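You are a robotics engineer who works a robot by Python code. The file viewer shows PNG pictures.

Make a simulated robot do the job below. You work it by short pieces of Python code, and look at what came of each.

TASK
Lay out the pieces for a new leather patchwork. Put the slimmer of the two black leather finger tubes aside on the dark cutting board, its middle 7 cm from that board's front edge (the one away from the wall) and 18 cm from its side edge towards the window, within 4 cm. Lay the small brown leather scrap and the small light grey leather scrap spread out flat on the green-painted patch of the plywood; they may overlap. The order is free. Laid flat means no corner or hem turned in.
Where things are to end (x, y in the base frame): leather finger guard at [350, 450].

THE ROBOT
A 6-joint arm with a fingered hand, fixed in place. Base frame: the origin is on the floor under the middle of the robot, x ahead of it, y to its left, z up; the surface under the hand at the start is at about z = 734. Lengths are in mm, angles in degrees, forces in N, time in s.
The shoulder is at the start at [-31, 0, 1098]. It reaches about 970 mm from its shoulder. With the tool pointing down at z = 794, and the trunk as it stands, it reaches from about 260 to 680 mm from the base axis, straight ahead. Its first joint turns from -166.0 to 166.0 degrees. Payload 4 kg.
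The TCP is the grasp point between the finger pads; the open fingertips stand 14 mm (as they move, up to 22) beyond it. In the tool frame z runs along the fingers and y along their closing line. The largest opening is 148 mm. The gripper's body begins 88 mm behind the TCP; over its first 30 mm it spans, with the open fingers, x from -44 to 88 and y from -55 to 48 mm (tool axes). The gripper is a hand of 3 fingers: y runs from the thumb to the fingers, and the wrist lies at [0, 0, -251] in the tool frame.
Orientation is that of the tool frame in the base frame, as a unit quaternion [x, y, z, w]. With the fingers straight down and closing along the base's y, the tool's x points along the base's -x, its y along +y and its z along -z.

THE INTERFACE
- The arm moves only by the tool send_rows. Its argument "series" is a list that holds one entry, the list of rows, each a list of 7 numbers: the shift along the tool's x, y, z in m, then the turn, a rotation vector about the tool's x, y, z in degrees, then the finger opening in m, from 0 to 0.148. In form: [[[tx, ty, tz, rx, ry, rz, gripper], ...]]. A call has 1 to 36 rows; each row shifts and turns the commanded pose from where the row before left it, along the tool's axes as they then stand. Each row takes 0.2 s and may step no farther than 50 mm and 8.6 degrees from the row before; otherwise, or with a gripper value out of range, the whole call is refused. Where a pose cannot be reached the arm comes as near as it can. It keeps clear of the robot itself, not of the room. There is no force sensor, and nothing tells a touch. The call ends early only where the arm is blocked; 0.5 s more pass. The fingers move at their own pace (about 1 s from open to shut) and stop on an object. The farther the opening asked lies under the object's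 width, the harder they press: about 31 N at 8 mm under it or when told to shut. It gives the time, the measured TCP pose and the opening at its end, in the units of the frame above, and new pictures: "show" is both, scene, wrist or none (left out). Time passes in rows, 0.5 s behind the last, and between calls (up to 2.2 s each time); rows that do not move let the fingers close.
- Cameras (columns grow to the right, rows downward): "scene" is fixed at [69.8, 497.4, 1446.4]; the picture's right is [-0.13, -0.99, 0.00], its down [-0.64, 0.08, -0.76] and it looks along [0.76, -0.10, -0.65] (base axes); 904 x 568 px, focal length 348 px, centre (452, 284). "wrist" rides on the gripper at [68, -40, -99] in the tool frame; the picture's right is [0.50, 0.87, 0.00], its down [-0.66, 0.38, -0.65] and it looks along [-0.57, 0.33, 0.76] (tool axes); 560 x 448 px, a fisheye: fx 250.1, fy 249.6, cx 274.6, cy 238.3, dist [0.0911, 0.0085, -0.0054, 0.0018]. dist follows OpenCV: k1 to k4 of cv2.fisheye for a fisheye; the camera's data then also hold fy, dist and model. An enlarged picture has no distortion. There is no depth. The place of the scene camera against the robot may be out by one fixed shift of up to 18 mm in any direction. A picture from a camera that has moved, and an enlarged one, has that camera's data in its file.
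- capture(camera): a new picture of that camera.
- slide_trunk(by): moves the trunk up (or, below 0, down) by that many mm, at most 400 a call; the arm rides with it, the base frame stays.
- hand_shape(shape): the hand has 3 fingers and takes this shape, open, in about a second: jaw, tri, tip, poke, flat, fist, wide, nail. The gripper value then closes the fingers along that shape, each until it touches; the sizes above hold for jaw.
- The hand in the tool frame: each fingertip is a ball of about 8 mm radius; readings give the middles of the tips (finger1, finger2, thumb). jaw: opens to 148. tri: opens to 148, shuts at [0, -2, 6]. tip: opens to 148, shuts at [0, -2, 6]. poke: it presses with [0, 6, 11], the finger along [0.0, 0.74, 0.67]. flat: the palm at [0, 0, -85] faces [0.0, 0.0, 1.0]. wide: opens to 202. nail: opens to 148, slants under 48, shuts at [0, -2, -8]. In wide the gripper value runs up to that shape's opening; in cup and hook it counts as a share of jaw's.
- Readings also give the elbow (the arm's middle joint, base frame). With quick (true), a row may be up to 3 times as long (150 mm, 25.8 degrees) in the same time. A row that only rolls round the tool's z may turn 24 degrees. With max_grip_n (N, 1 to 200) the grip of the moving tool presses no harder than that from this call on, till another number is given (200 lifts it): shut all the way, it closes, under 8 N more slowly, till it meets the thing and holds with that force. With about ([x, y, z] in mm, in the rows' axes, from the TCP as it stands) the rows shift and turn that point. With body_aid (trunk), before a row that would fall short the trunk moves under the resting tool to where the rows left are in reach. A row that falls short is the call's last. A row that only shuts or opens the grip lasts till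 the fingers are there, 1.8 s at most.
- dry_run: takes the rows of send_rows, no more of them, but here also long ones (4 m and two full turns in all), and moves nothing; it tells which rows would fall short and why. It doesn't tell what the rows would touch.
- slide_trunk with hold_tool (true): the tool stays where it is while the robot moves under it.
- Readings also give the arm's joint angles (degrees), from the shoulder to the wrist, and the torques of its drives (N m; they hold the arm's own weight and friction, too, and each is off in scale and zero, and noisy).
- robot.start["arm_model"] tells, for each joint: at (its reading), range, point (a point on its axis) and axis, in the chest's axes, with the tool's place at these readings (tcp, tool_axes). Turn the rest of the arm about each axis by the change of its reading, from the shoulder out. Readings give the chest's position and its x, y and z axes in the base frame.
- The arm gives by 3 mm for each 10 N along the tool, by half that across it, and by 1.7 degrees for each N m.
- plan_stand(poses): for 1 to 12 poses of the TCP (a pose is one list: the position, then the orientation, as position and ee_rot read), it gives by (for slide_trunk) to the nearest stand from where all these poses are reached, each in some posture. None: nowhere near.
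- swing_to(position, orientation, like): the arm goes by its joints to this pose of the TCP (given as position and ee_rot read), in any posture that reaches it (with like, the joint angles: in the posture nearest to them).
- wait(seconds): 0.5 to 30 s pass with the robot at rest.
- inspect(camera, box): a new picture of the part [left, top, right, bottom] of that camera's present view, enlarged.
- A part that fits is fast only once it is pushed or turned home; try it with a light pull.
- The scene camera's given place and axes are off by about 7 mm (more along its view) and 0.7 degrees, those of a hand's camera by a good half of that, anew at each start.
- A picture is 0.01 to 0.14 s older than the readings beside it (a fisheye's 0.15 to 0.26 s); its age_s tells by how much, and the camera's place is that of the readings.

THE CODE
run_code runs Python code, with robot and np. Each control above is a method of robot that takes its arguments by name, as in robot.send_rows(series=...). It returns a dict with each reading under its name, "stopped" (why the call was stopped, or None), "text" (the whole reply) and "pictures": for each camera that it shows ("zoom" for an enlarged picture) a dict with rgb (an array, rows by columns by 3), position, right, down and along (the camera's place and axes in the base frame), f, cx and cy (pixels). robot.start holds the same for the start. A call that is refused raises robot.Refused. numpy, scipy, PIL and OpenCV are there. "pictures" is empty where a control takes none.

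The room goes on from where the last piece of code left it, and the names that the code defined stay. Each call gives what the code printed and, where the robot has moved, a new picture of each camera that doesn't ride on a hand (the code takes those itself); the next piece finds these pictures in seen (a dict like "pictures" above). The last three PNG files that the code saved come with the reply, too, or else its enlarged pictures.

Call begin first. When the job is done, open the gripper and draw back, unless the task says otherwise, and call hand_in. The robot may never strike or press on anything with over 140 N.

Request:
begin()

```text
The code runs in /workdir/runs/start0.
clock: 0.0
position: [525.4, -1.2, 1022.7]
ee_rot: [0.0, 1.0, 0.0, 0.0]
finger_gap: 148.1
shape: jaw
fingertips: [[71.3, 41.6, 6.3], [-70.9, 41.0, 6.5], [-0.6, -81.6, 6.2]]
joint angles: [0.2, 23.1, 0.0, 84.7, 0.0, 63.2, -90.2]
joint torques: [0.1, -20.08, 0.46, -5.57, -0.06, 0.16, 0.31]
elbow: [203.4, -1.6, 1393.0]
trunk travel left (down, up): [-250.0, 67.0]
chest position: [-59.4, -0.4, 1102.6]
chest axes: [[0.988, -0.0002, -0.1541], [0.0002, 1.0, 0.0], [0.1541, 0.0, 0.988]]
at 0 s; pictures: scene
```

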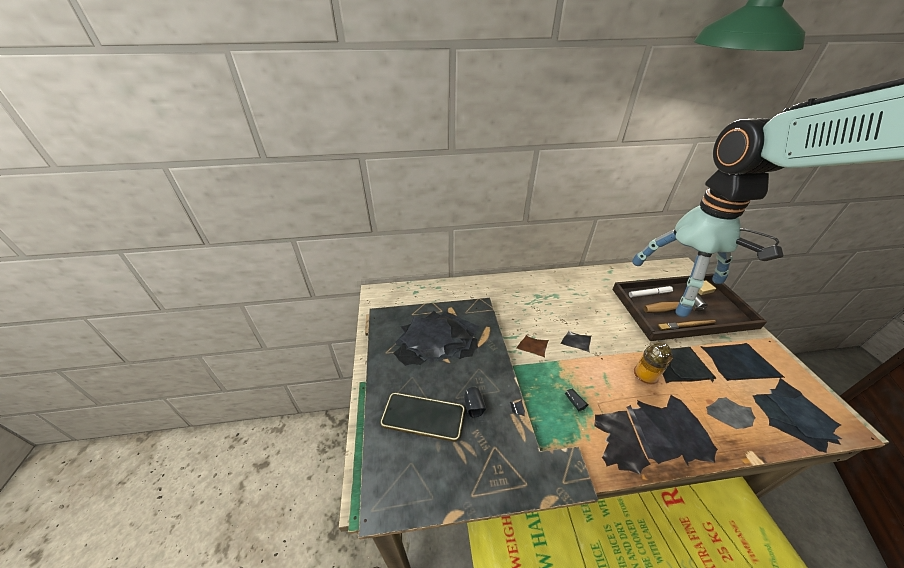

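```python
print(robot.start.keys())
print(robot.start['arm_model'])
from PIL import Image
r=robot.inspect(camera='scene',box=[440,320,640,480]); Image.fromarray(r['pictures']['zoom']['rgb']).save('a.png')
print({k:v for k,v in r['pictures']['zoom'].items() if k!='rgb'}, r['pictures']['zoom']['rgb'].shape)
r=robot.inspect(camera='scene',box=[620,320,890,490]); Image.fromarray(r['pictures']['zoom']['rgb']).save('b.png')
r=robot.capture(camera='wrist'); Image.fromarray(r['pictures']['wrist']['rgb']).save('c.png')
print({k:v for k,v in r['pictures']['wrist'].items() if k!='rgb'})
```

```text
dict_keys(['stopped', 'text', 'clock', 'position', 'ee_rot', 'finger_gap', 'shape', 'fingertips', 'joint angles', 'joint torques', 'elbow', 'trunk travel left (down, up)', 'chest position', 'chest axes', 'pictures', 'arm_model'])
{'at': [0.17, 23.14, 0.0, 84.73, 0.02, 63.25, -90.16], 'range': [[-164.0, 164.0], [-84.0, 118.0], [0.0, 0.0], [2.0, 147.0], [-164.0, 164.0], [-115.0, 115.0], [-172.0, 172.0]], 'point': [[30.0, 0.0, -167.5], [30.0, 0.0, 0.0], [74.2, -0.1, 103.3], [212.1, -0.5, 329.3], [329.0, -0.9, 331.6], [552.7, -1.5, 259.4], [563.5, -1.5, 190.3]], 'axis': [[0.0, 0.0, -1.0], [0.0029, 1.0, 0.0], [0.0, 0.0, 0.0], [0.0029, 1.0, 0.0], [0.9517, -0.0028, -0.3069], [0.0031, 1.0, 0.0004], [0.1543, -0.0001, -0.988]], 'slides': [False, False, False, False, False, False, False], 'tcp': [591.4, -1.6, 11.8], 'tool_axes': [[-0.988, 0.0002, -0.1543], [0.0002, 1.0, -0.0001], [0.1543, -0.0001, -0.988]]}
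{'position': array([  69.8,  497.4, 1446.4]), 'right': array([-0.1286, -0.9917,  0.    ]), 'down': array([-0.6408,  0.0831, -0.7632]), 'along': array([ 0.7569, -0.0982, -0.6462]), 'f': 1236.9, 'cx': 139.6, 'cy': -127.8, 'age_s': 0.109} (568, 904, 3)
{'position': array([ 457. ,  -42.4, 1122.2]), 'right': array([-4.991e-01,  8.665e-01, -7.000e-04]), 'down': array([0.6564, 0.3787, 0.6525]), 'along': array([ 0.5657,  0.3253, -0.7578]), 'f': 250.1, 'cx': 274.6, 'cy': 238.3, 'fy': 249.6, 'dist': array([ 0.0911,  0.0085, -0.0054,  0.0018]), 'model': 'fisheye', 'age_s': 0.242}
at 0 s; pictures: a.png, b.png, c.png
```

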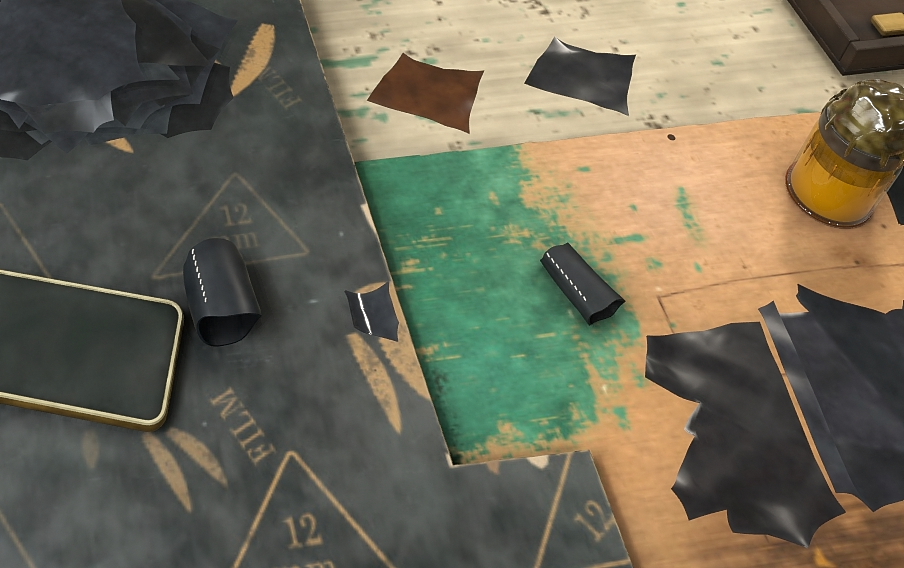

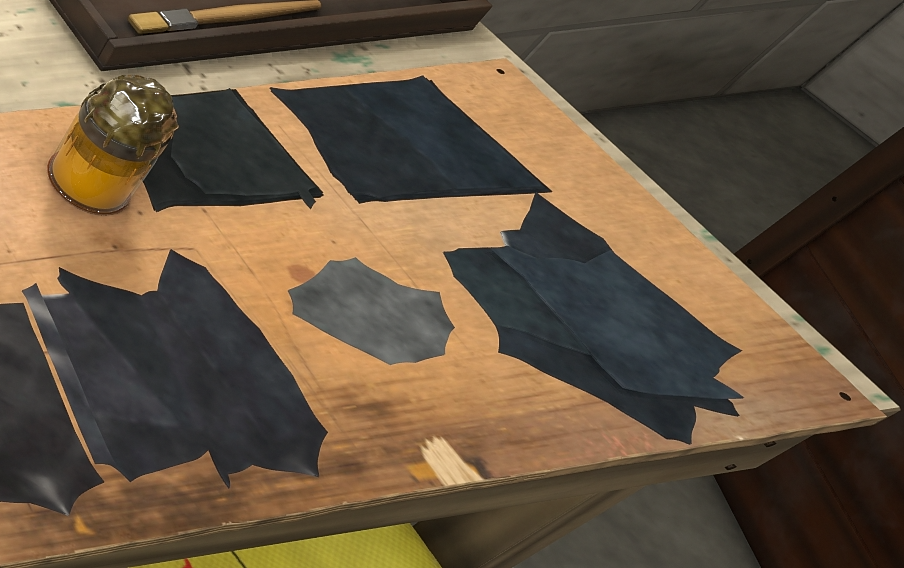

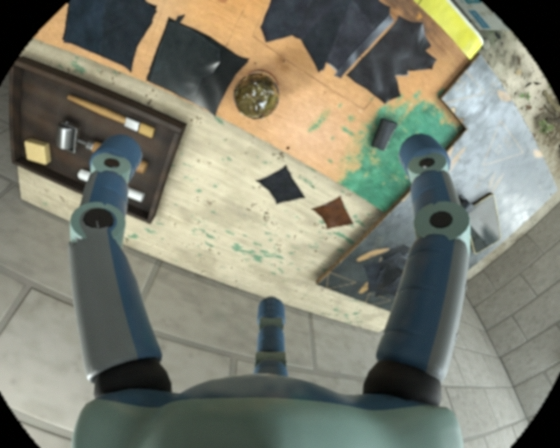

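```python
import cv2
from scipy.spatial.transform import Rotation as Rot
np.set_printoptions(precision=1,suppress=True)
def ray(p,u,v):
    if p.get('model')=='fisheye':
        K=np.array([[p['f'],0,p['cx']],[0,p['fy'],p['cy']],[0,0,1.]])
        x,y=cv2.fisheye.undistortPoints(np.array([[[u,v]]],float),K,np.array(p['dist'],float))[0,0]
    else:
        x,y=(u-p['cx'])/p['f'],(v-p['cy'])/p['f']
    d=x*np.array(p['right'])+y*np.array(p['down'])+np.array(p['along'])
    return np.array(p['position'],float),d/np.linalg.norm(d)
def bp(p,u,v,z=734):
    o,d=ray(p,u,v); return o+d*(z-o[2])/d[2]
def proj(p,X):
    X=np.atleast_2d(np.array(X,float))-p['position']
    c=np.stack([X@p['right'],X@p['down'],X@p['along']],1)
    if p.get('model')=='fisheye':
        r=np.hypot(c[:,0],c[:,1]); th=np.arctan2(r,c[:,2]); k=p['dist']
        td=th*(1+k[0]*th**2+k[1]*th**4+k[2]*th**6+k[3]*th**8)
        s=td/np.maximum(r,1e-9)
        return np.stack([p['cx']+p['f']*c[:,0]*s,p['cy']+p['fy']*c[:,1]*s],1)
    return np.stack([p['cx']+p['f']*c[:,0]/c[:,2],p['cy']+p['f']*c[:,1]/c[:,2]],1)
def ortho(p,x0,x1,y0,y1,z,s=3,grid=20):
    # image: up=+x, left=+y
    H=int((x1-x0)*s);W=int((y1-y0)*s)
    xs=x1-(np.arange(H)+.5)/s; ys=y1-(np.arange(W)+.5)/s
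    XX,YY=np.meshgrid(xs,ys,indexing='ij')
    uv=proj(p,np.stack([XX.ravel(),YY.ravel(),np.full(XX.size,z)],1)).astype(np.float32)
    im=cv2.remap(np.ascontiguousarray(p['rgb']),uv[:,0].reshape(H,W),uv[:,1].reshape(H,W),cv2.INTER_CUBIC)
    if grid:
        ov=im.copy()
        for x in range(int(np.ceil(x0/grid)*grid),int(x1)+1,grid):
            r=int((x1-x)*s); cv2.line(ov,(0,r),(W,r),(255,255,255),1)
        for y in range(int(np.ceil(y0/grid)*grid),int(y1)+1,grid):
            c=int((y1-y)*s); cv2.line(ov,(c,0),(c,H),(255,255,255),1)
        im=cv2.addWeighted(ov,.25,im,.75,0)
        for x in range(int(np.ceil(x0/grid)*grid),int(x1)+1,grid):
            r=int((x1-x)*s); cv2.putText(im,str(x),(0,r-2),cv2.FONT_HERSHEY_SIMPLEX,.38,(255,0,0),1)
        for y in range(int(np.ceil(y0/grid)*grid),int(y1)+1,grid):
            c=int((y1-y)*s); cv2.putText(im,str(y),(c+1,10),cv2.FONT_HERSHEY_SIMPLEX,.38,(255,0,0),1)
    return im
def save(im,n): Image.fromarray(np.ascontiguousarray(im)).save(n)
S=robot.capture(camera='scene')['pictures']['scene']
W0=robot.capture(camera='wrist')['pictures']['wrist']
save(ortho(S,200,900,-450,700,736,s=1.2,grid=50),'a.png')
save(ortho(W0,200,900,-450,700,736,s=1.2,grid=50),'b.png')
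for n,(u,v) in dict(tube=(576,399),fat=(475,402),brown=(533,345),dark=(576,341),grey=(730,412)).items(): print(n,bp(S,u,v,738))
```

```text
tube [463.9 163.2 738. ]
fat [485.9 391.3 738. ]
brown [628.3 212.  738. ]
dark [626.8  95.4 738. ]
grey [ 390.  -159.3  738. ]
at 0 s; pictures: a.png, b.png
```

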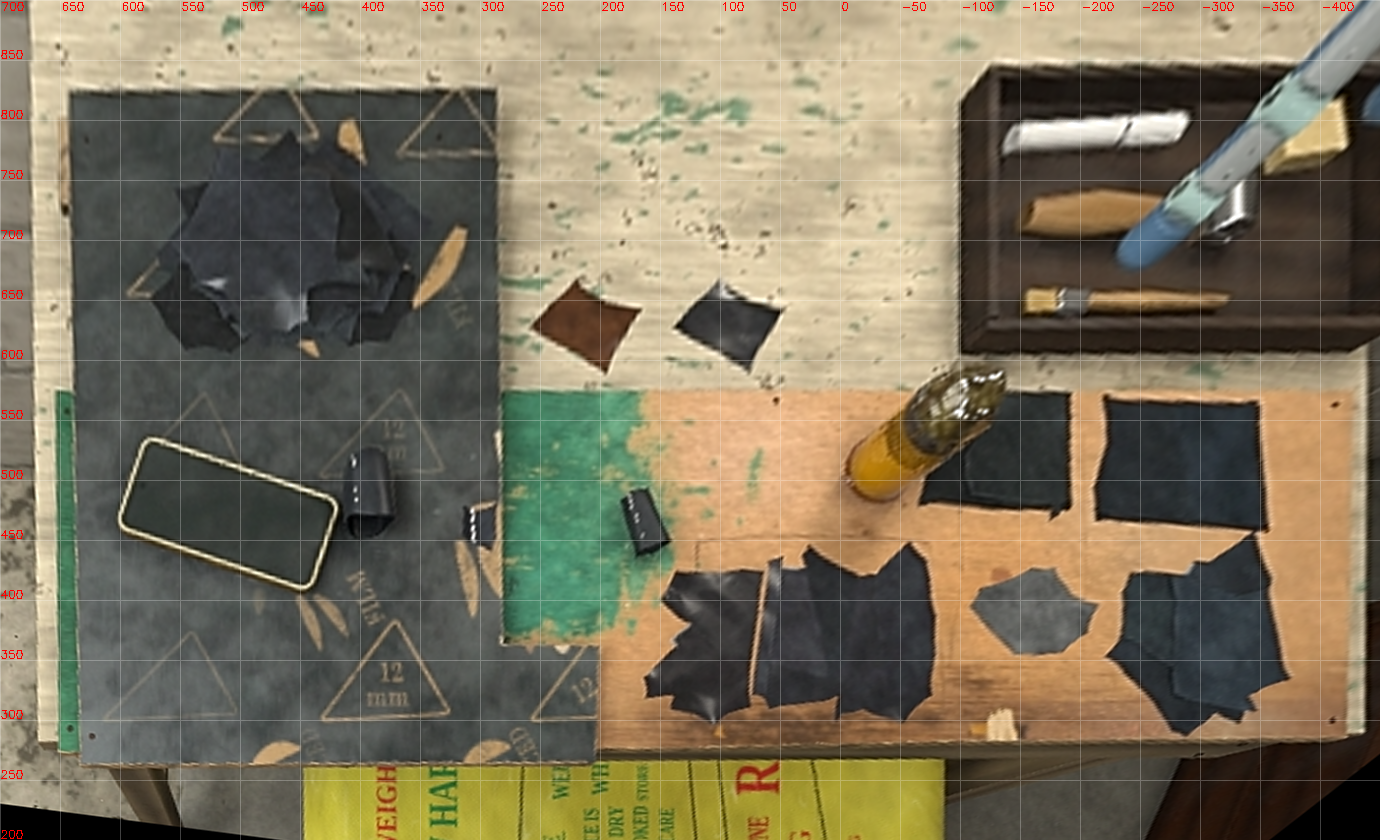

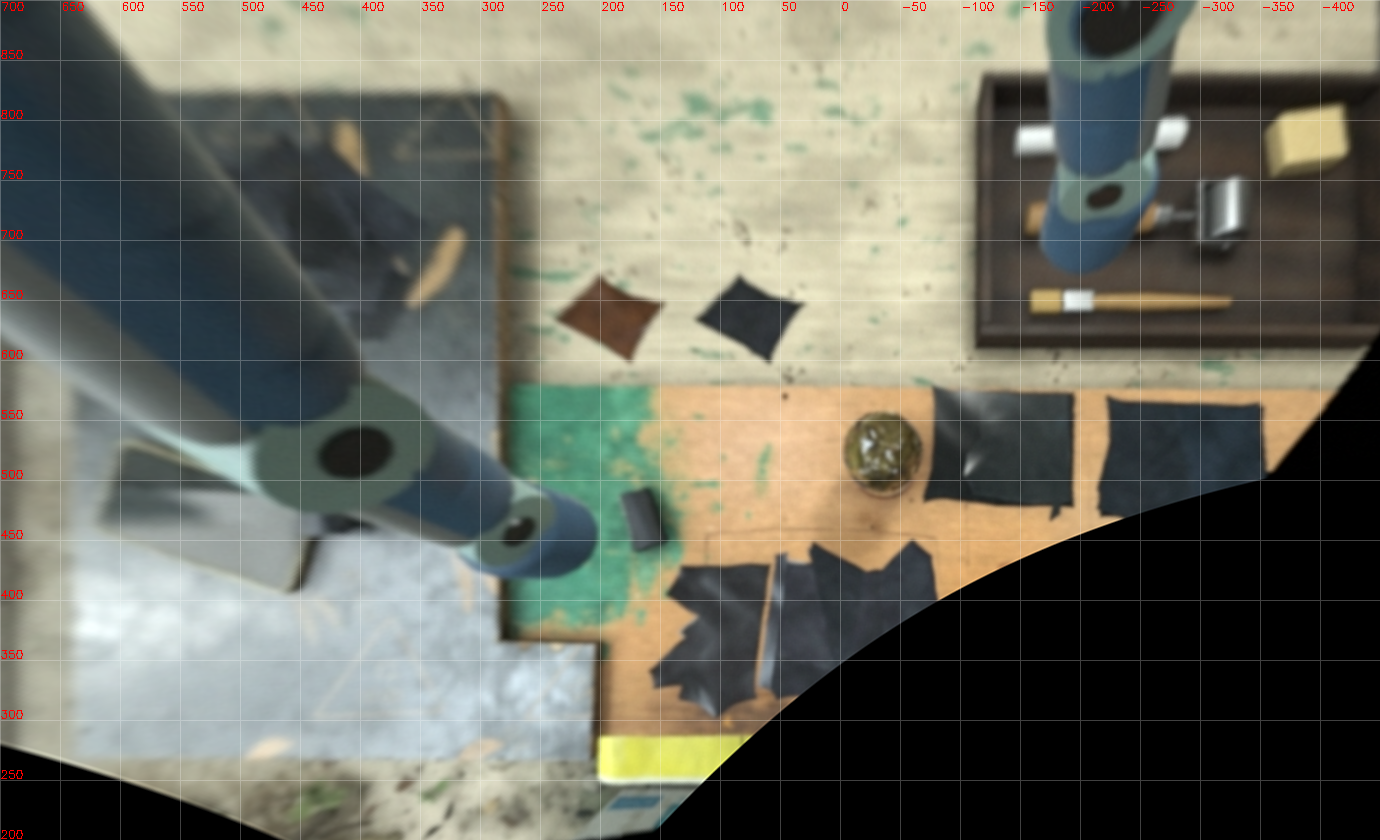

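```python
from scipy.spatial.transform import Slerp
last=dict(robot.start)
G=[0.148]
def Rdown(yaw=0):  # yaw about base z from the start orientation
    return Rot.from_euler('z',yaw,degrees=True)*Rot.from_quat([0,1,0,0])
def cur():
    return np.array(last['position'],float),Rot.from_quat(last['ee_rot'])
def mkrows(p0,R0,p1,R1,g0,g1,step=30,astep=7,n=None):
    ang=np.degrees((R0.inv()*R1).magnitude())
    if n is None: n=max(1,int(np.ceil(max(np.linalg.norm(p1-p0)/step,ang/astep))))
    sl=Slerp([0,1],Rot.concatenate([R0,R1])); rows=[]
    pp,Rp=p0,R0
    for i in range(1,n+1):
        t=i/n; p=p0+(p1-p0)*t; R=sl(t)
        rows.append([*(Rp.inv().apply(p-pp)/1000),*np.degrees((Rp.inv()*R).as_rotvec()),g0+(g1-g0)*t])
        pp,Rp=p,R
    return [[float(x) for x in r] for r in rows]
def rep(r):
    print('t',r.get('clock'),'pos',r['position'],'rot',np.round(Rot.from_quat(r['ee_rot']).as_euler('xyz',degrees=True),1),'gap',r['finger_gap'],'stop',r['stopped'])
def send(rows,**k):
    global last
    for i in range(0,len(rows),36):
        r=robot.send_rows(series=[rows[i:i+36]],**k); last=r
        if r['stopped']: break
    G[0]=rows[-1][6]
    return r
def move(p=None,R=None,g=None,step=30,n=None,quiet=False,**k):
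    p0,R0=cur()
    p=p0 if p is None else np.array(p,float); R=R0 if R is None else R
    g=G[0] if g is None else g
    r=send(mkrows(p0,R0,p,R,g,g,step=step,n=n),**k)
    if not quiet: rep(r)
    return r
def wr():
    robot.wait(seconds=0.5)
    return robot.capture(camera='wrist')['pictures']['wrist']
def sc(): return robot.capture(camera='scene')['pictures']['scene']
def zoom(cam,box): return robot.inspect(camera=cam,box=[int(b) for b in box])['pictures']['zoom']
def tri(obs):
    A=np.zeros((3,3));b=np.zeros(3);rs=[]
    for p,u,v in obs:
        o,d=ray(p,u,v);M=np.eye(3)-np.outer(d,d);A+=M;b+=M@o;rs.append((o,M))
    X=np.linalg.solve(A,b);return X,[round(float(np.linalg.norm(M@(X-o))),1) for o,M in rs]
r=move([470,160,900],Rdown(0))
print(r['text'])
W1=wr(); save(W1['rgb'],'a.png'); save(ortho(W1,350,720,0,400,734,s=2.5),'b.png')
```

```text
t 2.1 pos [470.3, 159.5, 900.1] rot [180.   0. 180.] gap 148.1 stop None
clock: 2.1
position: [470.3, 159.5, 900.1]
ee_rot: [0.0, 1.0, 0.0, 0.0]
finger_gap: 148.1
shape: jaw
fingertips: [[71.3, 41.6, 6.3], [-70.9, 41.0, 6.5], [-0.6, -81.6, 6.2]]
joint angles: [-18.2, 29.0, 0.0, 98.4, -4.1, 44.3, -69.1]
joint torques: [-1.33, -21.16, 0.82, -3.85, -0.02, 0.01, 0.29]
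elbow: [219.8, 70.4, 1370.6]
joints allow a turn about the tool's z of: [240.0, -100.0]
trunk travel left (down, up): [-250.0, 67.0]
chest position: [-59.3, -0.5, 1102.6]
chest axes: [[0.988, 0.0, -0.1542], [0.0, 1.0, 0.0001], [0.1542, -0.0001, 0.988]]
at 3 s; pictures: scene, a.png, b.png
```

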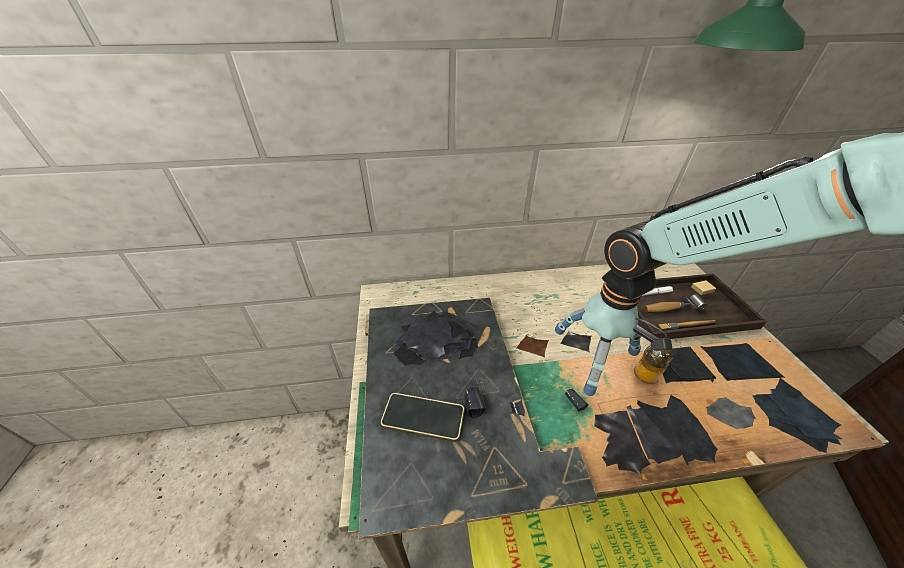

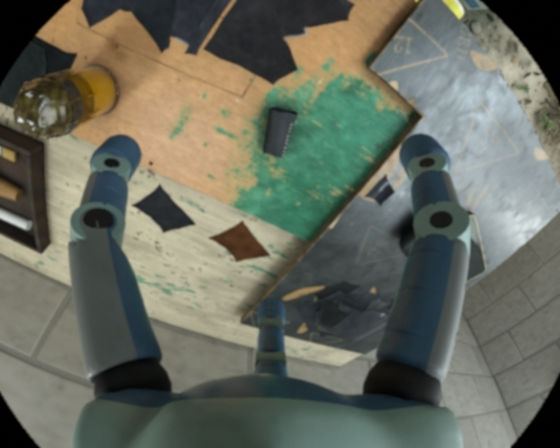

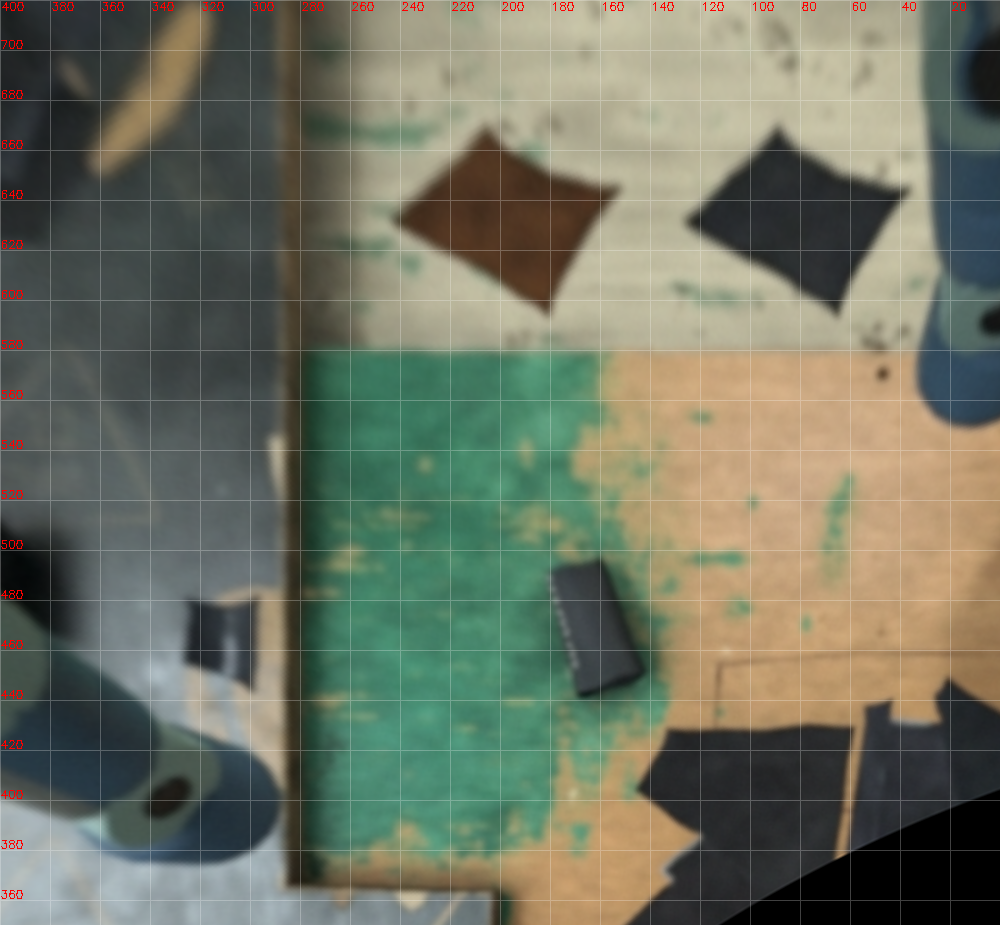

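```python
move([560,100,880],Rdown(0)); W2=wr()
move([560,260,880],Rdown(0)); W3=wr()
move([450,300,880],Rdown(0)); W4=wr()
save(np.hstack([W2['rgb'],W3['rgb'],W4['rgb']]),'a.png')
def zscan(pa,pb,box,zs=np.arange(700,770,1.)):
    out=[]
    for z in zs:
        a=cv2.cvtColor(ortho(pa,*box,z,s=1.5,grid=0),cv2.COLOR_RGB2GRAY).astype(np.float32)
        b=cv2.cvtColor(ortho(pb,*box,z,s=1.5,grid=0),cv2.COLOR_RGB2GRAY).astype(np.float32)
        a=cv2.GaussianBlur(a,(0,0),1.5)-cv2.GaussianBlur(a,(0,0),10);b=cv2.GaussianBlur(b,(0,0),1.5)-cv2.GaussianBlur(b,(0,0),10)
        out.append((a*b).sum()/np.sqrt((a*a).sum()*(b*b).sum()))
    i=np.argmax(out);return zs[i],round(float(out[i]),2)
Ws=dict(W0=W0,W1=W1,W2=W2,W3=W3,W4=W4,S=S)
import itertools
for name,box in dict(table=(595,680,140,255),ply=(500,570,140,265)).items():
    for a,b in itertools.combinations(Ws,2): print(name,a,b,zscan(Ws[a],Ws[b],box))
```

```text
t 3.9 pos [560.0, 99.2, 879.1] rot [180.   -0.1 180. ] gap 148.1 stop None
t 6.0 pos [560.3, 260.3, 881.2] rot [180.   0. 180.] gap 148.1 stop None
t 7.7 pos [450.1, 299.5, 880.0] rot [180.    0.2 180. ] gap 148.1 stop None
table W0 W1 (np.float64(723.0), 0.94)
table W0 W2 (np.float64(711.0), 0.83)
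table W0 W3 (np.float64(721.0), 0.92)
table W0 W4 (np.float64(722.0), 0.71)
table W0 S (np.float64(715.0), 0.88)
table W1 W2 (np.float64(728.0), 0.97)
table W1 W3 (np.float64(726.0), 0.93)
table W1 W4 (np.float64(723.0), 0.75)
table W1 S (np.float64(715.0), 0.6)
table W2 W3 (np.float64(727.0), 0.96)
table W2 W4 (np.float64(726.0), 0.73)
table W2 S (np.float64(718.0), 0.9)
table W3 W4 (np.float64(727.0), 0.75)
table W3 S (np.float64(710.0), 0.72)
table W4 S (np.float64(715.0), 0.18)
ply W0 W1 (np.float64(732.0), 0.95)
ply W0 W2 (np.float64(702.0), 0.7)
ply W0 W3 (np.float64(732.0), 0.87)
ply W0 W4 (np.float64(733.0), 0.45)
ply W0 S (np.float64(727.0), 0.84)
ply W1 W2 (np.float64(737.0), 0.73)
ply W1 W3 (np.float64(736.0), 0.95)
ply W1 W4 (np.float64(734.0), 0.46)
ply W1 S (np.float64(725.0), 0.64)
ply W2 W3 (np.float64(737.0), 0.75)
ply W2 W4 (np.float64(736.0), 0.32)
ply W2 S (np.float64(729.0), 0.65)
ply W3 W4 (np.float64(736.0), 0.44)
ply W3 S (np.float64(725.0), 0.57)
ply W4 S (np.float64(700.0), 0.54)
at 8 s; pictures: scene, a.png
```

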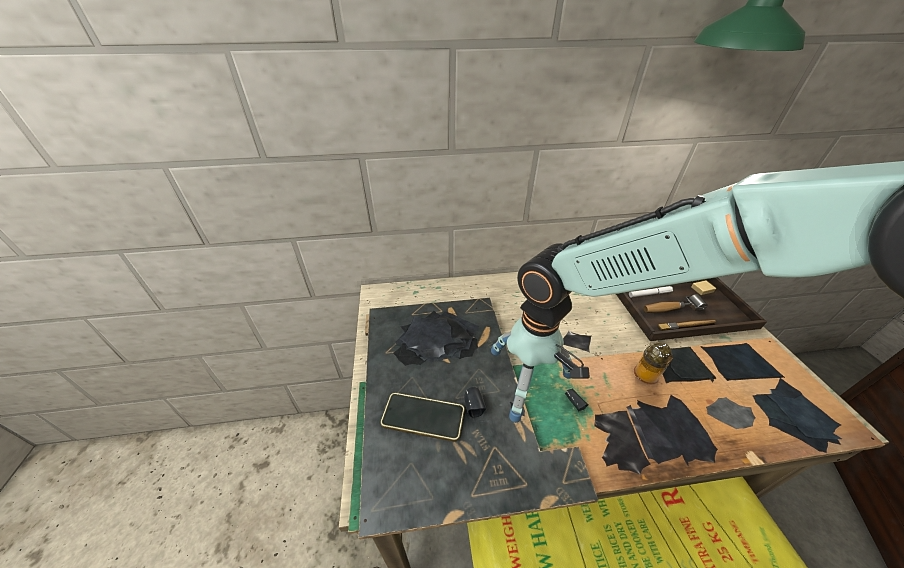

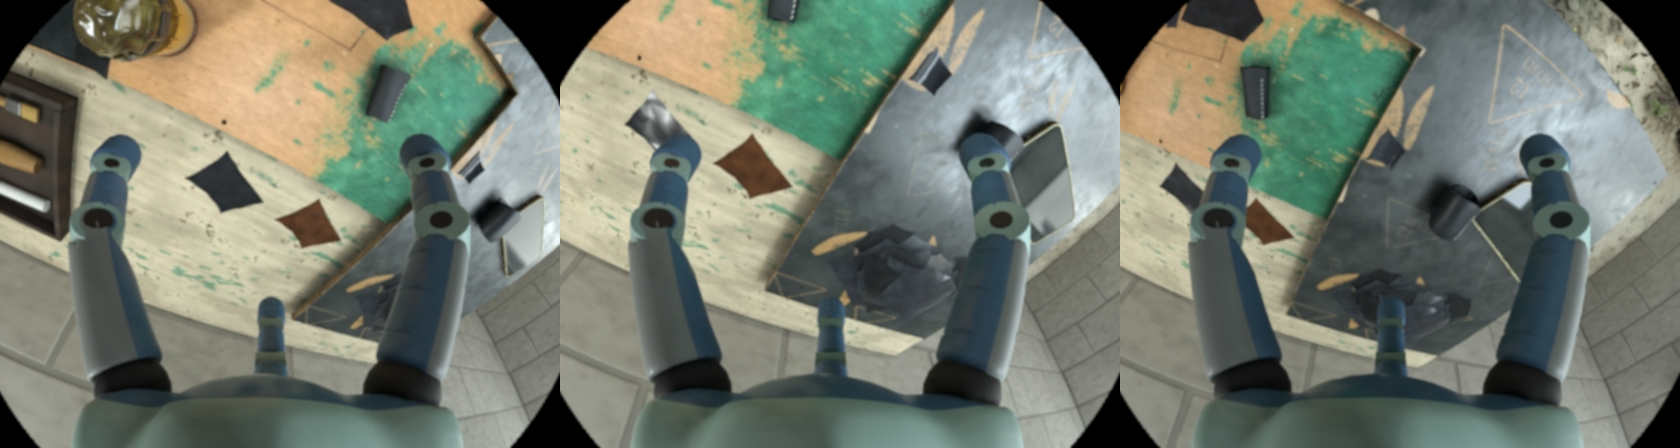

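```python
move([468,163,850],Rdown(16))
for sh in ['jaw','tip']:
    last=robot.hand_shape(shape=sh)
    for g in [0.1,0.07,0.05,0.035,0.02,0.01,0.0]:
        r=send([[0,0,0,0,0,0,g]]); print(sh,g,r['finger_gap'],r['fingertips'])
    save(wr()['rgb'],sh+'.png')
last=robot.hand_shape(shape='jaw'); G[0]=.148
W5=wr()
u,v=proj(W5,[468,163,742])[0]
Z=zoom('wrist',[u-70,v-56,u+70,v+56]); save(Z['rgb'],'a.png')
```

```text
t 9.6 pos [468.3, 164.7, 849.5] rot [ 179.9   -0.1 -163.9] gap 148.1 stop None
jaw 0.1 97.6 [[50.2, 28.8, 5.6], [-49.7, 28.5, 6.2], [-0.1, -57.9, 6.4]]
jaw 0.07 69.5 [[37.0, 21.0, 6.9], [-36.2, 19.9, 5.9], [0.5, -42.8, 6.8]]
jaw 0.05 49.4 [[28.1, 15.5, 6.1], [-28.0, 17.0, 6.9], [0.2, -33.0, 6.1]]
jaw 0.035 33.1 [[20.4, 10.5, 4.9], [-19.8, 11.4, 4.9], [0.4, -24.2, 5.6]]
jaw 0.02 18.7 [[15.2, 8.2, 5.5], [-15.7, 9.4, 5.8], [0.6, -17.9, 6.5]]
jaw 0.01 11.5 [[7.6, 2.8, 2.3], [-6.3, 2.5, 2.6], [0.4, -8.7, 2.2]]
jaw 0.0 0.0 [[6.3, 4.3, 6.3], [-5.9, 3.0, 5.8], [-1.0, -7.6, 6.0]]
tip 0.1 98.5 [[50.2, 29.2, 5.8], [-49.5, 29.9, 5.5], [-0.3, -57.4, 6.1]]
tip 0.07 69.5 [[37.6, 21.6, 5.9], [-36.7, 21.7, 5.9], [0.3, -42.9, 6.1]]
tip 0.05 50.3 [[27.1, 15.8, 4.7], [-27.6, 15.6, 5.3], [0.3, -31.9, 6.1]]
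tip 0.035 33.8 [[20.0, 11.8, 6.2], [-19.8, 11.9, 6.5], [-0.1, -24.4, 5.6]]
tip 0.02 19.5 [[13.7, 8.5, 4.3], [-13.3, 7.6, 4.8], [0.3, -17.3, 5.4]]
tip 0.01 11.9 [[6.3, 3.5, 1.8], [-5.7, 1.8, 3.2], [0.0, -8.1, 3.2]]
tip 0.0 0.0 [[6.1, 4.3, 8.4], [-5.5, 4.3, 6.8], [0.8, -6.6, 7.6]]
at 32 s; pictures: scene, jaw.png, tip.png, a.png
```

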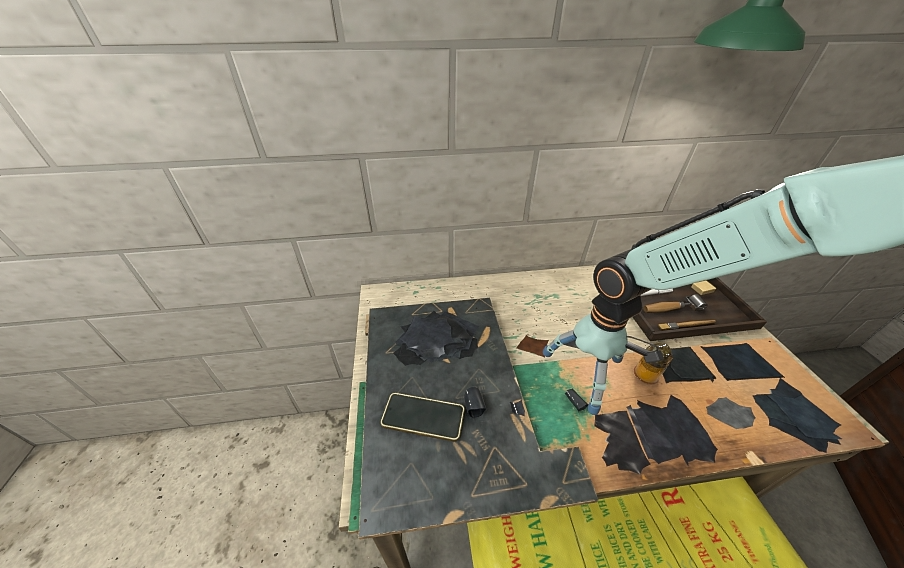

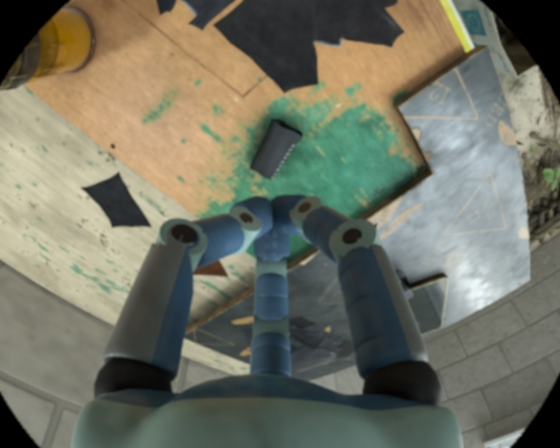

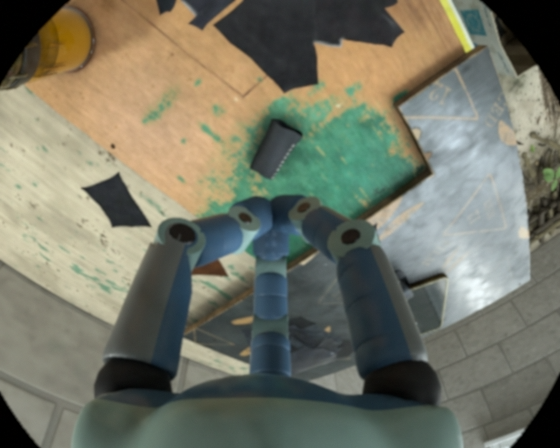

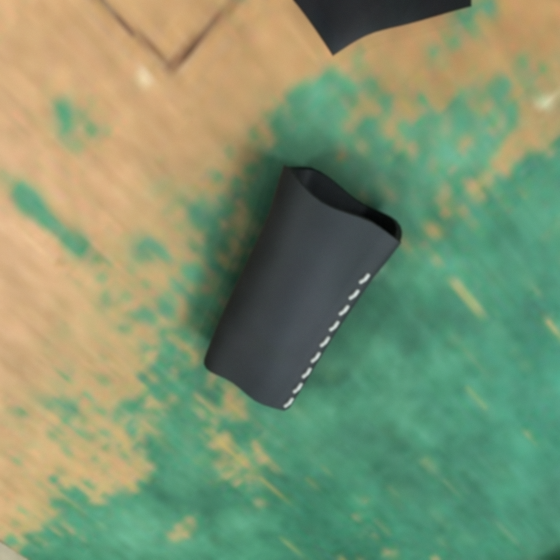

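```python
Z1=Z
print({k:v for k,v in Z1.items() if k!='rgb'})
move([468,163,830],Rdown(-50))
W6=wr()
u,v=proj(W6,[468,163,742])[0]
Z2=zoom('wrist',[u-70,v-56,u+70,v+56]); save(Z2['rgb'],'a.png')
save(np.hstack([ortho(Z,425,510,125,205,742,s=6,grid=10) for Z in (Z1,Z2)]),'b.png')
ZS=zoom('scene',[550,380,605,420]); save(ZS['rgb'],'c.png')
```

```text
{'position': array([411.7, 107.8, 947.3]), 'right': array([-0.7,  0.7,  0. ]), 'down': array([0.5, 0.5, 0.7]), 'along': array([ 0.5,  0.5, -0.8]), 'f': 901.0, 'cx': 294.8, 'cy': 624.2, 'age_s': 0.251}
t 34.7 pos [467.4, 161.4, 829.8] rot [179.8   0.1 129.8] gap 147.7 stop None
at 35 s; pictures: scene, a.png, b.png, c.png
```

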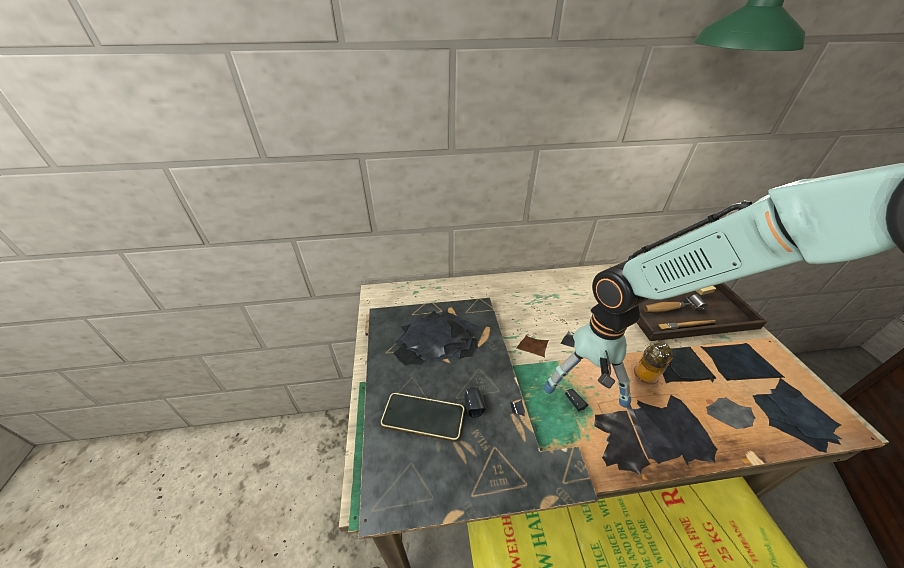

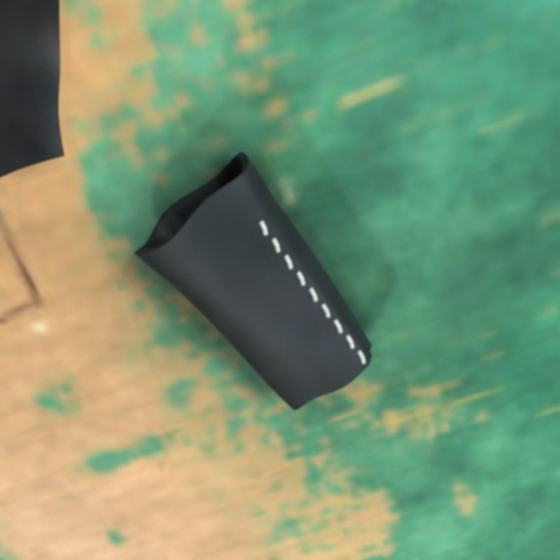

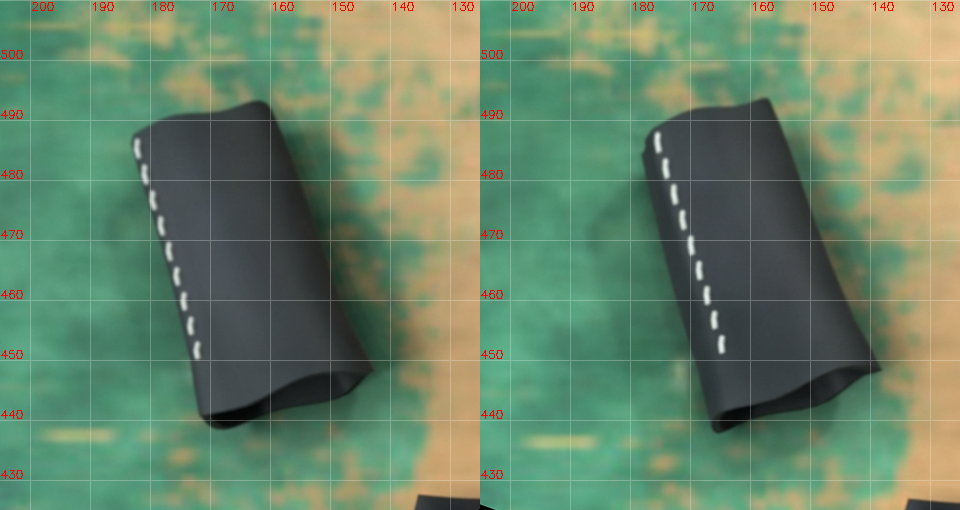

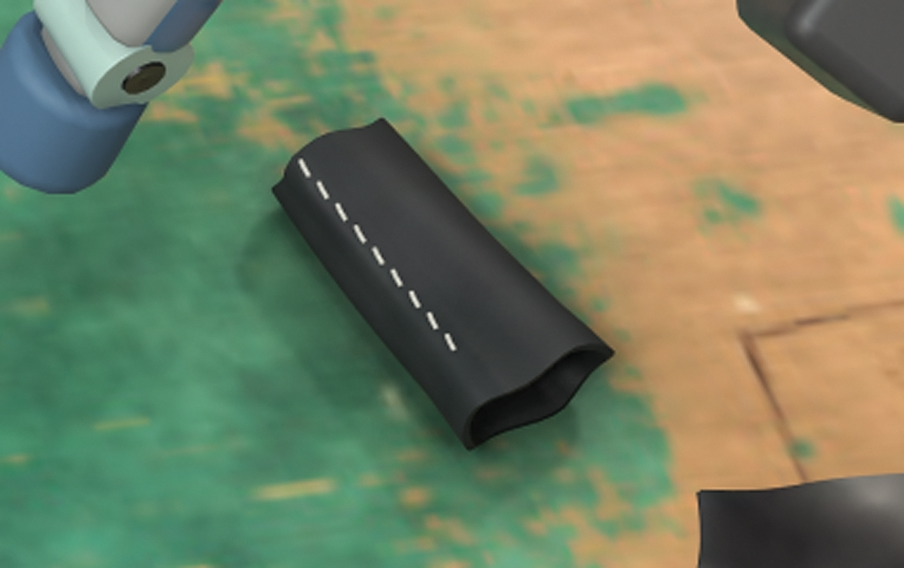

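```python
np.set_printoptions(precision=2,suppress=True)
print(tri([(Z1,365,277),(Z2,263,227)]),tri([(Z1,288,403),(Z2,362,357)]))
move([468,163,850],Rdown(-110)); W7=wr()
move([490,163,860],Rdown(-40),quiet=True)
move([520,170,860],Rdown(70)); W8=wr()
Ws=dict(W0=W0,W1=W1,W2=W2,W3=W3,W4=W4,W5=W5,W6=W6,W7=W7,W8=W8)
def gray(p,box,z,s): 
    a=ortho(p,*box,z,s=s,grid=0).astype(np.float32)
    return cv2.GaussianBlur(a,(0,0),1.0)
# patches (x,y,z-class)
patches=[(570,47,'p'),(505,64,'p'),(497,115,'p'),(455,112,'p'),(535,165,'p'),(495,260,'p'),(400,225,'p'),(428,132,'p'),(385,120,'p'),(510,185,'p'),(630,200,'t'),(630,85,'t'),(600,185,'t'),(665,240,'t'),(690,90,'t'),(410,160,'p')]
zc=dict(p=735,t=725)
obs=[]
for i,(x,y,c) in enumerate(patches):
    T=gray(W1,(x-20,x+20,y-20,y+20),zc[c],2); T=T-T.mean((0,1))
    for k,p in Ws.items():
        uv=proj(p,[x,y,zc[c]])[0]
        if not(15<uv[0]<545 and 15<uv[1]<433): continue
        I=gray(p,(x-32,x+32,y-32,y+32),zc[c],2)
        m=cv2.matchTemplate(I,T,cv2.TM_CCOEFF_NORMED); _,mx,_,(cx,cy)=cv2.minMaxLoc(m)
        if mx>0.85 and 0<cx<48 and 0<cy<48:
            fx=cx+.5*(m[cy,cx-1]-m[cy,cx+1])/(m[cy,cx-1]-2*mx+m[cy,cx+1]); fy=cy+.5*(m[cy-1,cx]-m[cy+1,cx])/(m[cy-1,cx]-2*mx+m[cy+1,cx])
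            X=[x-(fy-24)/2,y-(fx-24)/2,zc[c]]
            obs.append((i,k,proj(p,X)[0]))
print(len(obs),{k:sum(o[1]==k for o in obs) for k in Ws})
CR=np.array([[0.5,0.866,0],[-0.657,0.379,-0.652],[-0.565,0.326,0.758]])
def corr(p,th):
    M=np.array([p['right'],p['down'],p['along']],float) # rows
    q=dict(p); q['position']=np.array(p['position'])+M.T@th[:3]
    M2=Rot.from_rotvec(np.radians(th[3:6])).as_matrix().T@M
    q['right'],q['down'],q['along']=M2; return q
from scipy.optimize import least_squares
def res(v):
    th=v[:6]; zz=dict(p=v[6],t=v[7]); P=v[8:].reshape(-1,2); C={k:corr(p,th) for k,p in Ws.items()}
    r=[proj(C[k],[*P[i],zz[patches[i][2]]])[0]-uv for i,k,uv in obs]
    return np.concatenate([np.ravel(r),th[:3]/4*.7,th[3:]/.4*.7,1e-3*(P-np.array([q[:2] for q in patches])).ravel()])
v0=np.r_[np.zeros(6),735,725,np.ravel([q[:2] for q in patches])]
print(np.std(res(v0)))
s=least_squares(res,v0,loss='soft_l1',f_scale=.7); print(s.x[:8],np.std(s.fun[:2*len(obs)]), np.sqrt(np.diag(np.linalg.inv(s.jac.T@s.jac)))[:8]*.7)
TH=s.x[:6]
```

```text
(array([447.7 , 166.85, 758.14]), [0.4, 0.4]) (array([479.58, 176.6 , 756.64]), [0.6, 0.6])
t 37.4 pos [467.2, 164.2, 850.1] rot [179.8   0.3  70.2] gap 147.7 stop None
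t 43.9 pos [519.8, 168.5, 860.9] rot [-179.9    0.2 -109.8] gap 147.7 stop None
111 {'W0': 14, 'W1': 16, 'W2': 13, 'W3': 6, 'W4': 10, 'W5': 14, 'W6': 14, 'W7': 12, 'W8': 12}
2.258607438068101
[ -0.12  -2.11  -1.84  -0.03   0.55   0.21 735.61 724.58] 0.6262344177777885 [0.41 3.09 3.52 0.1  0.09 0.08 4.67 4.7 ]
at 44 s; pictures: scene
```

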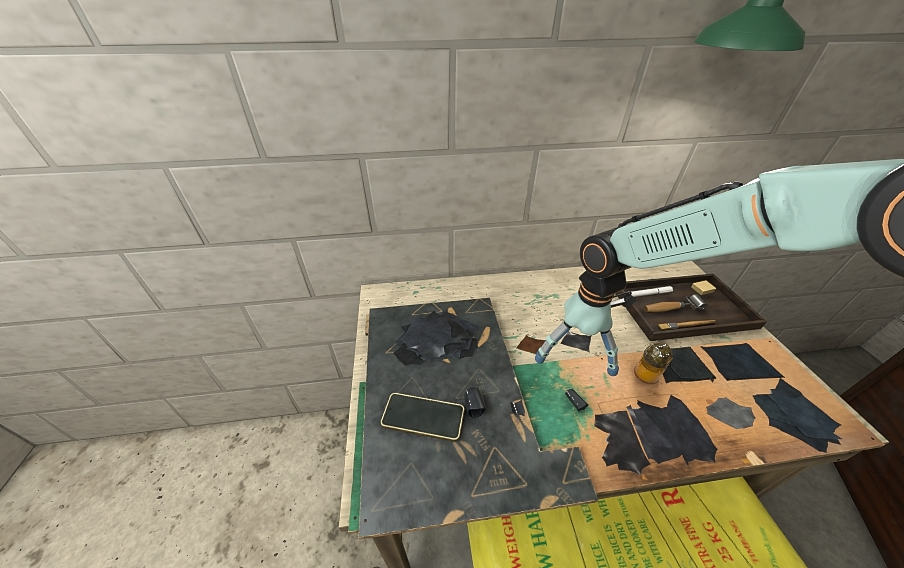

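```python
C=lambda p:corr(p,TH)
print(tri([(C(Z1),365,277),(C(Z2),263,227)]),tri([(C(Z1),288,403),(C(Z2),362,357)]))
print('corner near right',tri([(C(Z1),286,168),(C(Z2),136,252)]),'far right',tri([(C(Z1),206,364),(C(Z2),296,407)]))
u,v=proj(W8,[468,163,742])[0]
Z3=zoom('wrist',[u-70,v-56,u+70,v+56])
save(np.hstack([ortho(C(Z),425,510,125,205,748,s=6,grid=10) for Z in (Z1,Z2,Z3)]),'b.png')
print(zscan(C(W1),C(W4),(330,400,300,350)),zscan(C(W5),C(W4),(300,360,210,350)))
ZF=zoom('scene',[450,380,505,425]); save(ZF['rgb'],'c.png')
move([400,450,900],Rdown(-60)); W9=wr()
save(ortho(C(W9),230,560,180,700,747,s=2.2),'a.png')
```

```text
(array([446.49, 168.47, 752.59]), [0.6, 0.6]) (array([479.26, 178.63, 751.25]), [0.6, 0.6])
corner near right (array([444.6 , 142.32, 746.48]), [0.5, 0.5]) far right (array([489.14, 160.54, 744.11]), [1.0, 1.0])
(np.float64(700.0), 0.16) (np.float64(744.0), 0.11)
t 48.6 pos [401.3, 450.3, 899.8] rot [180.    0.3 119.6] gap 147.7 stop None
at 49 s; pictures: scene, b.png, c.png, a.png
```

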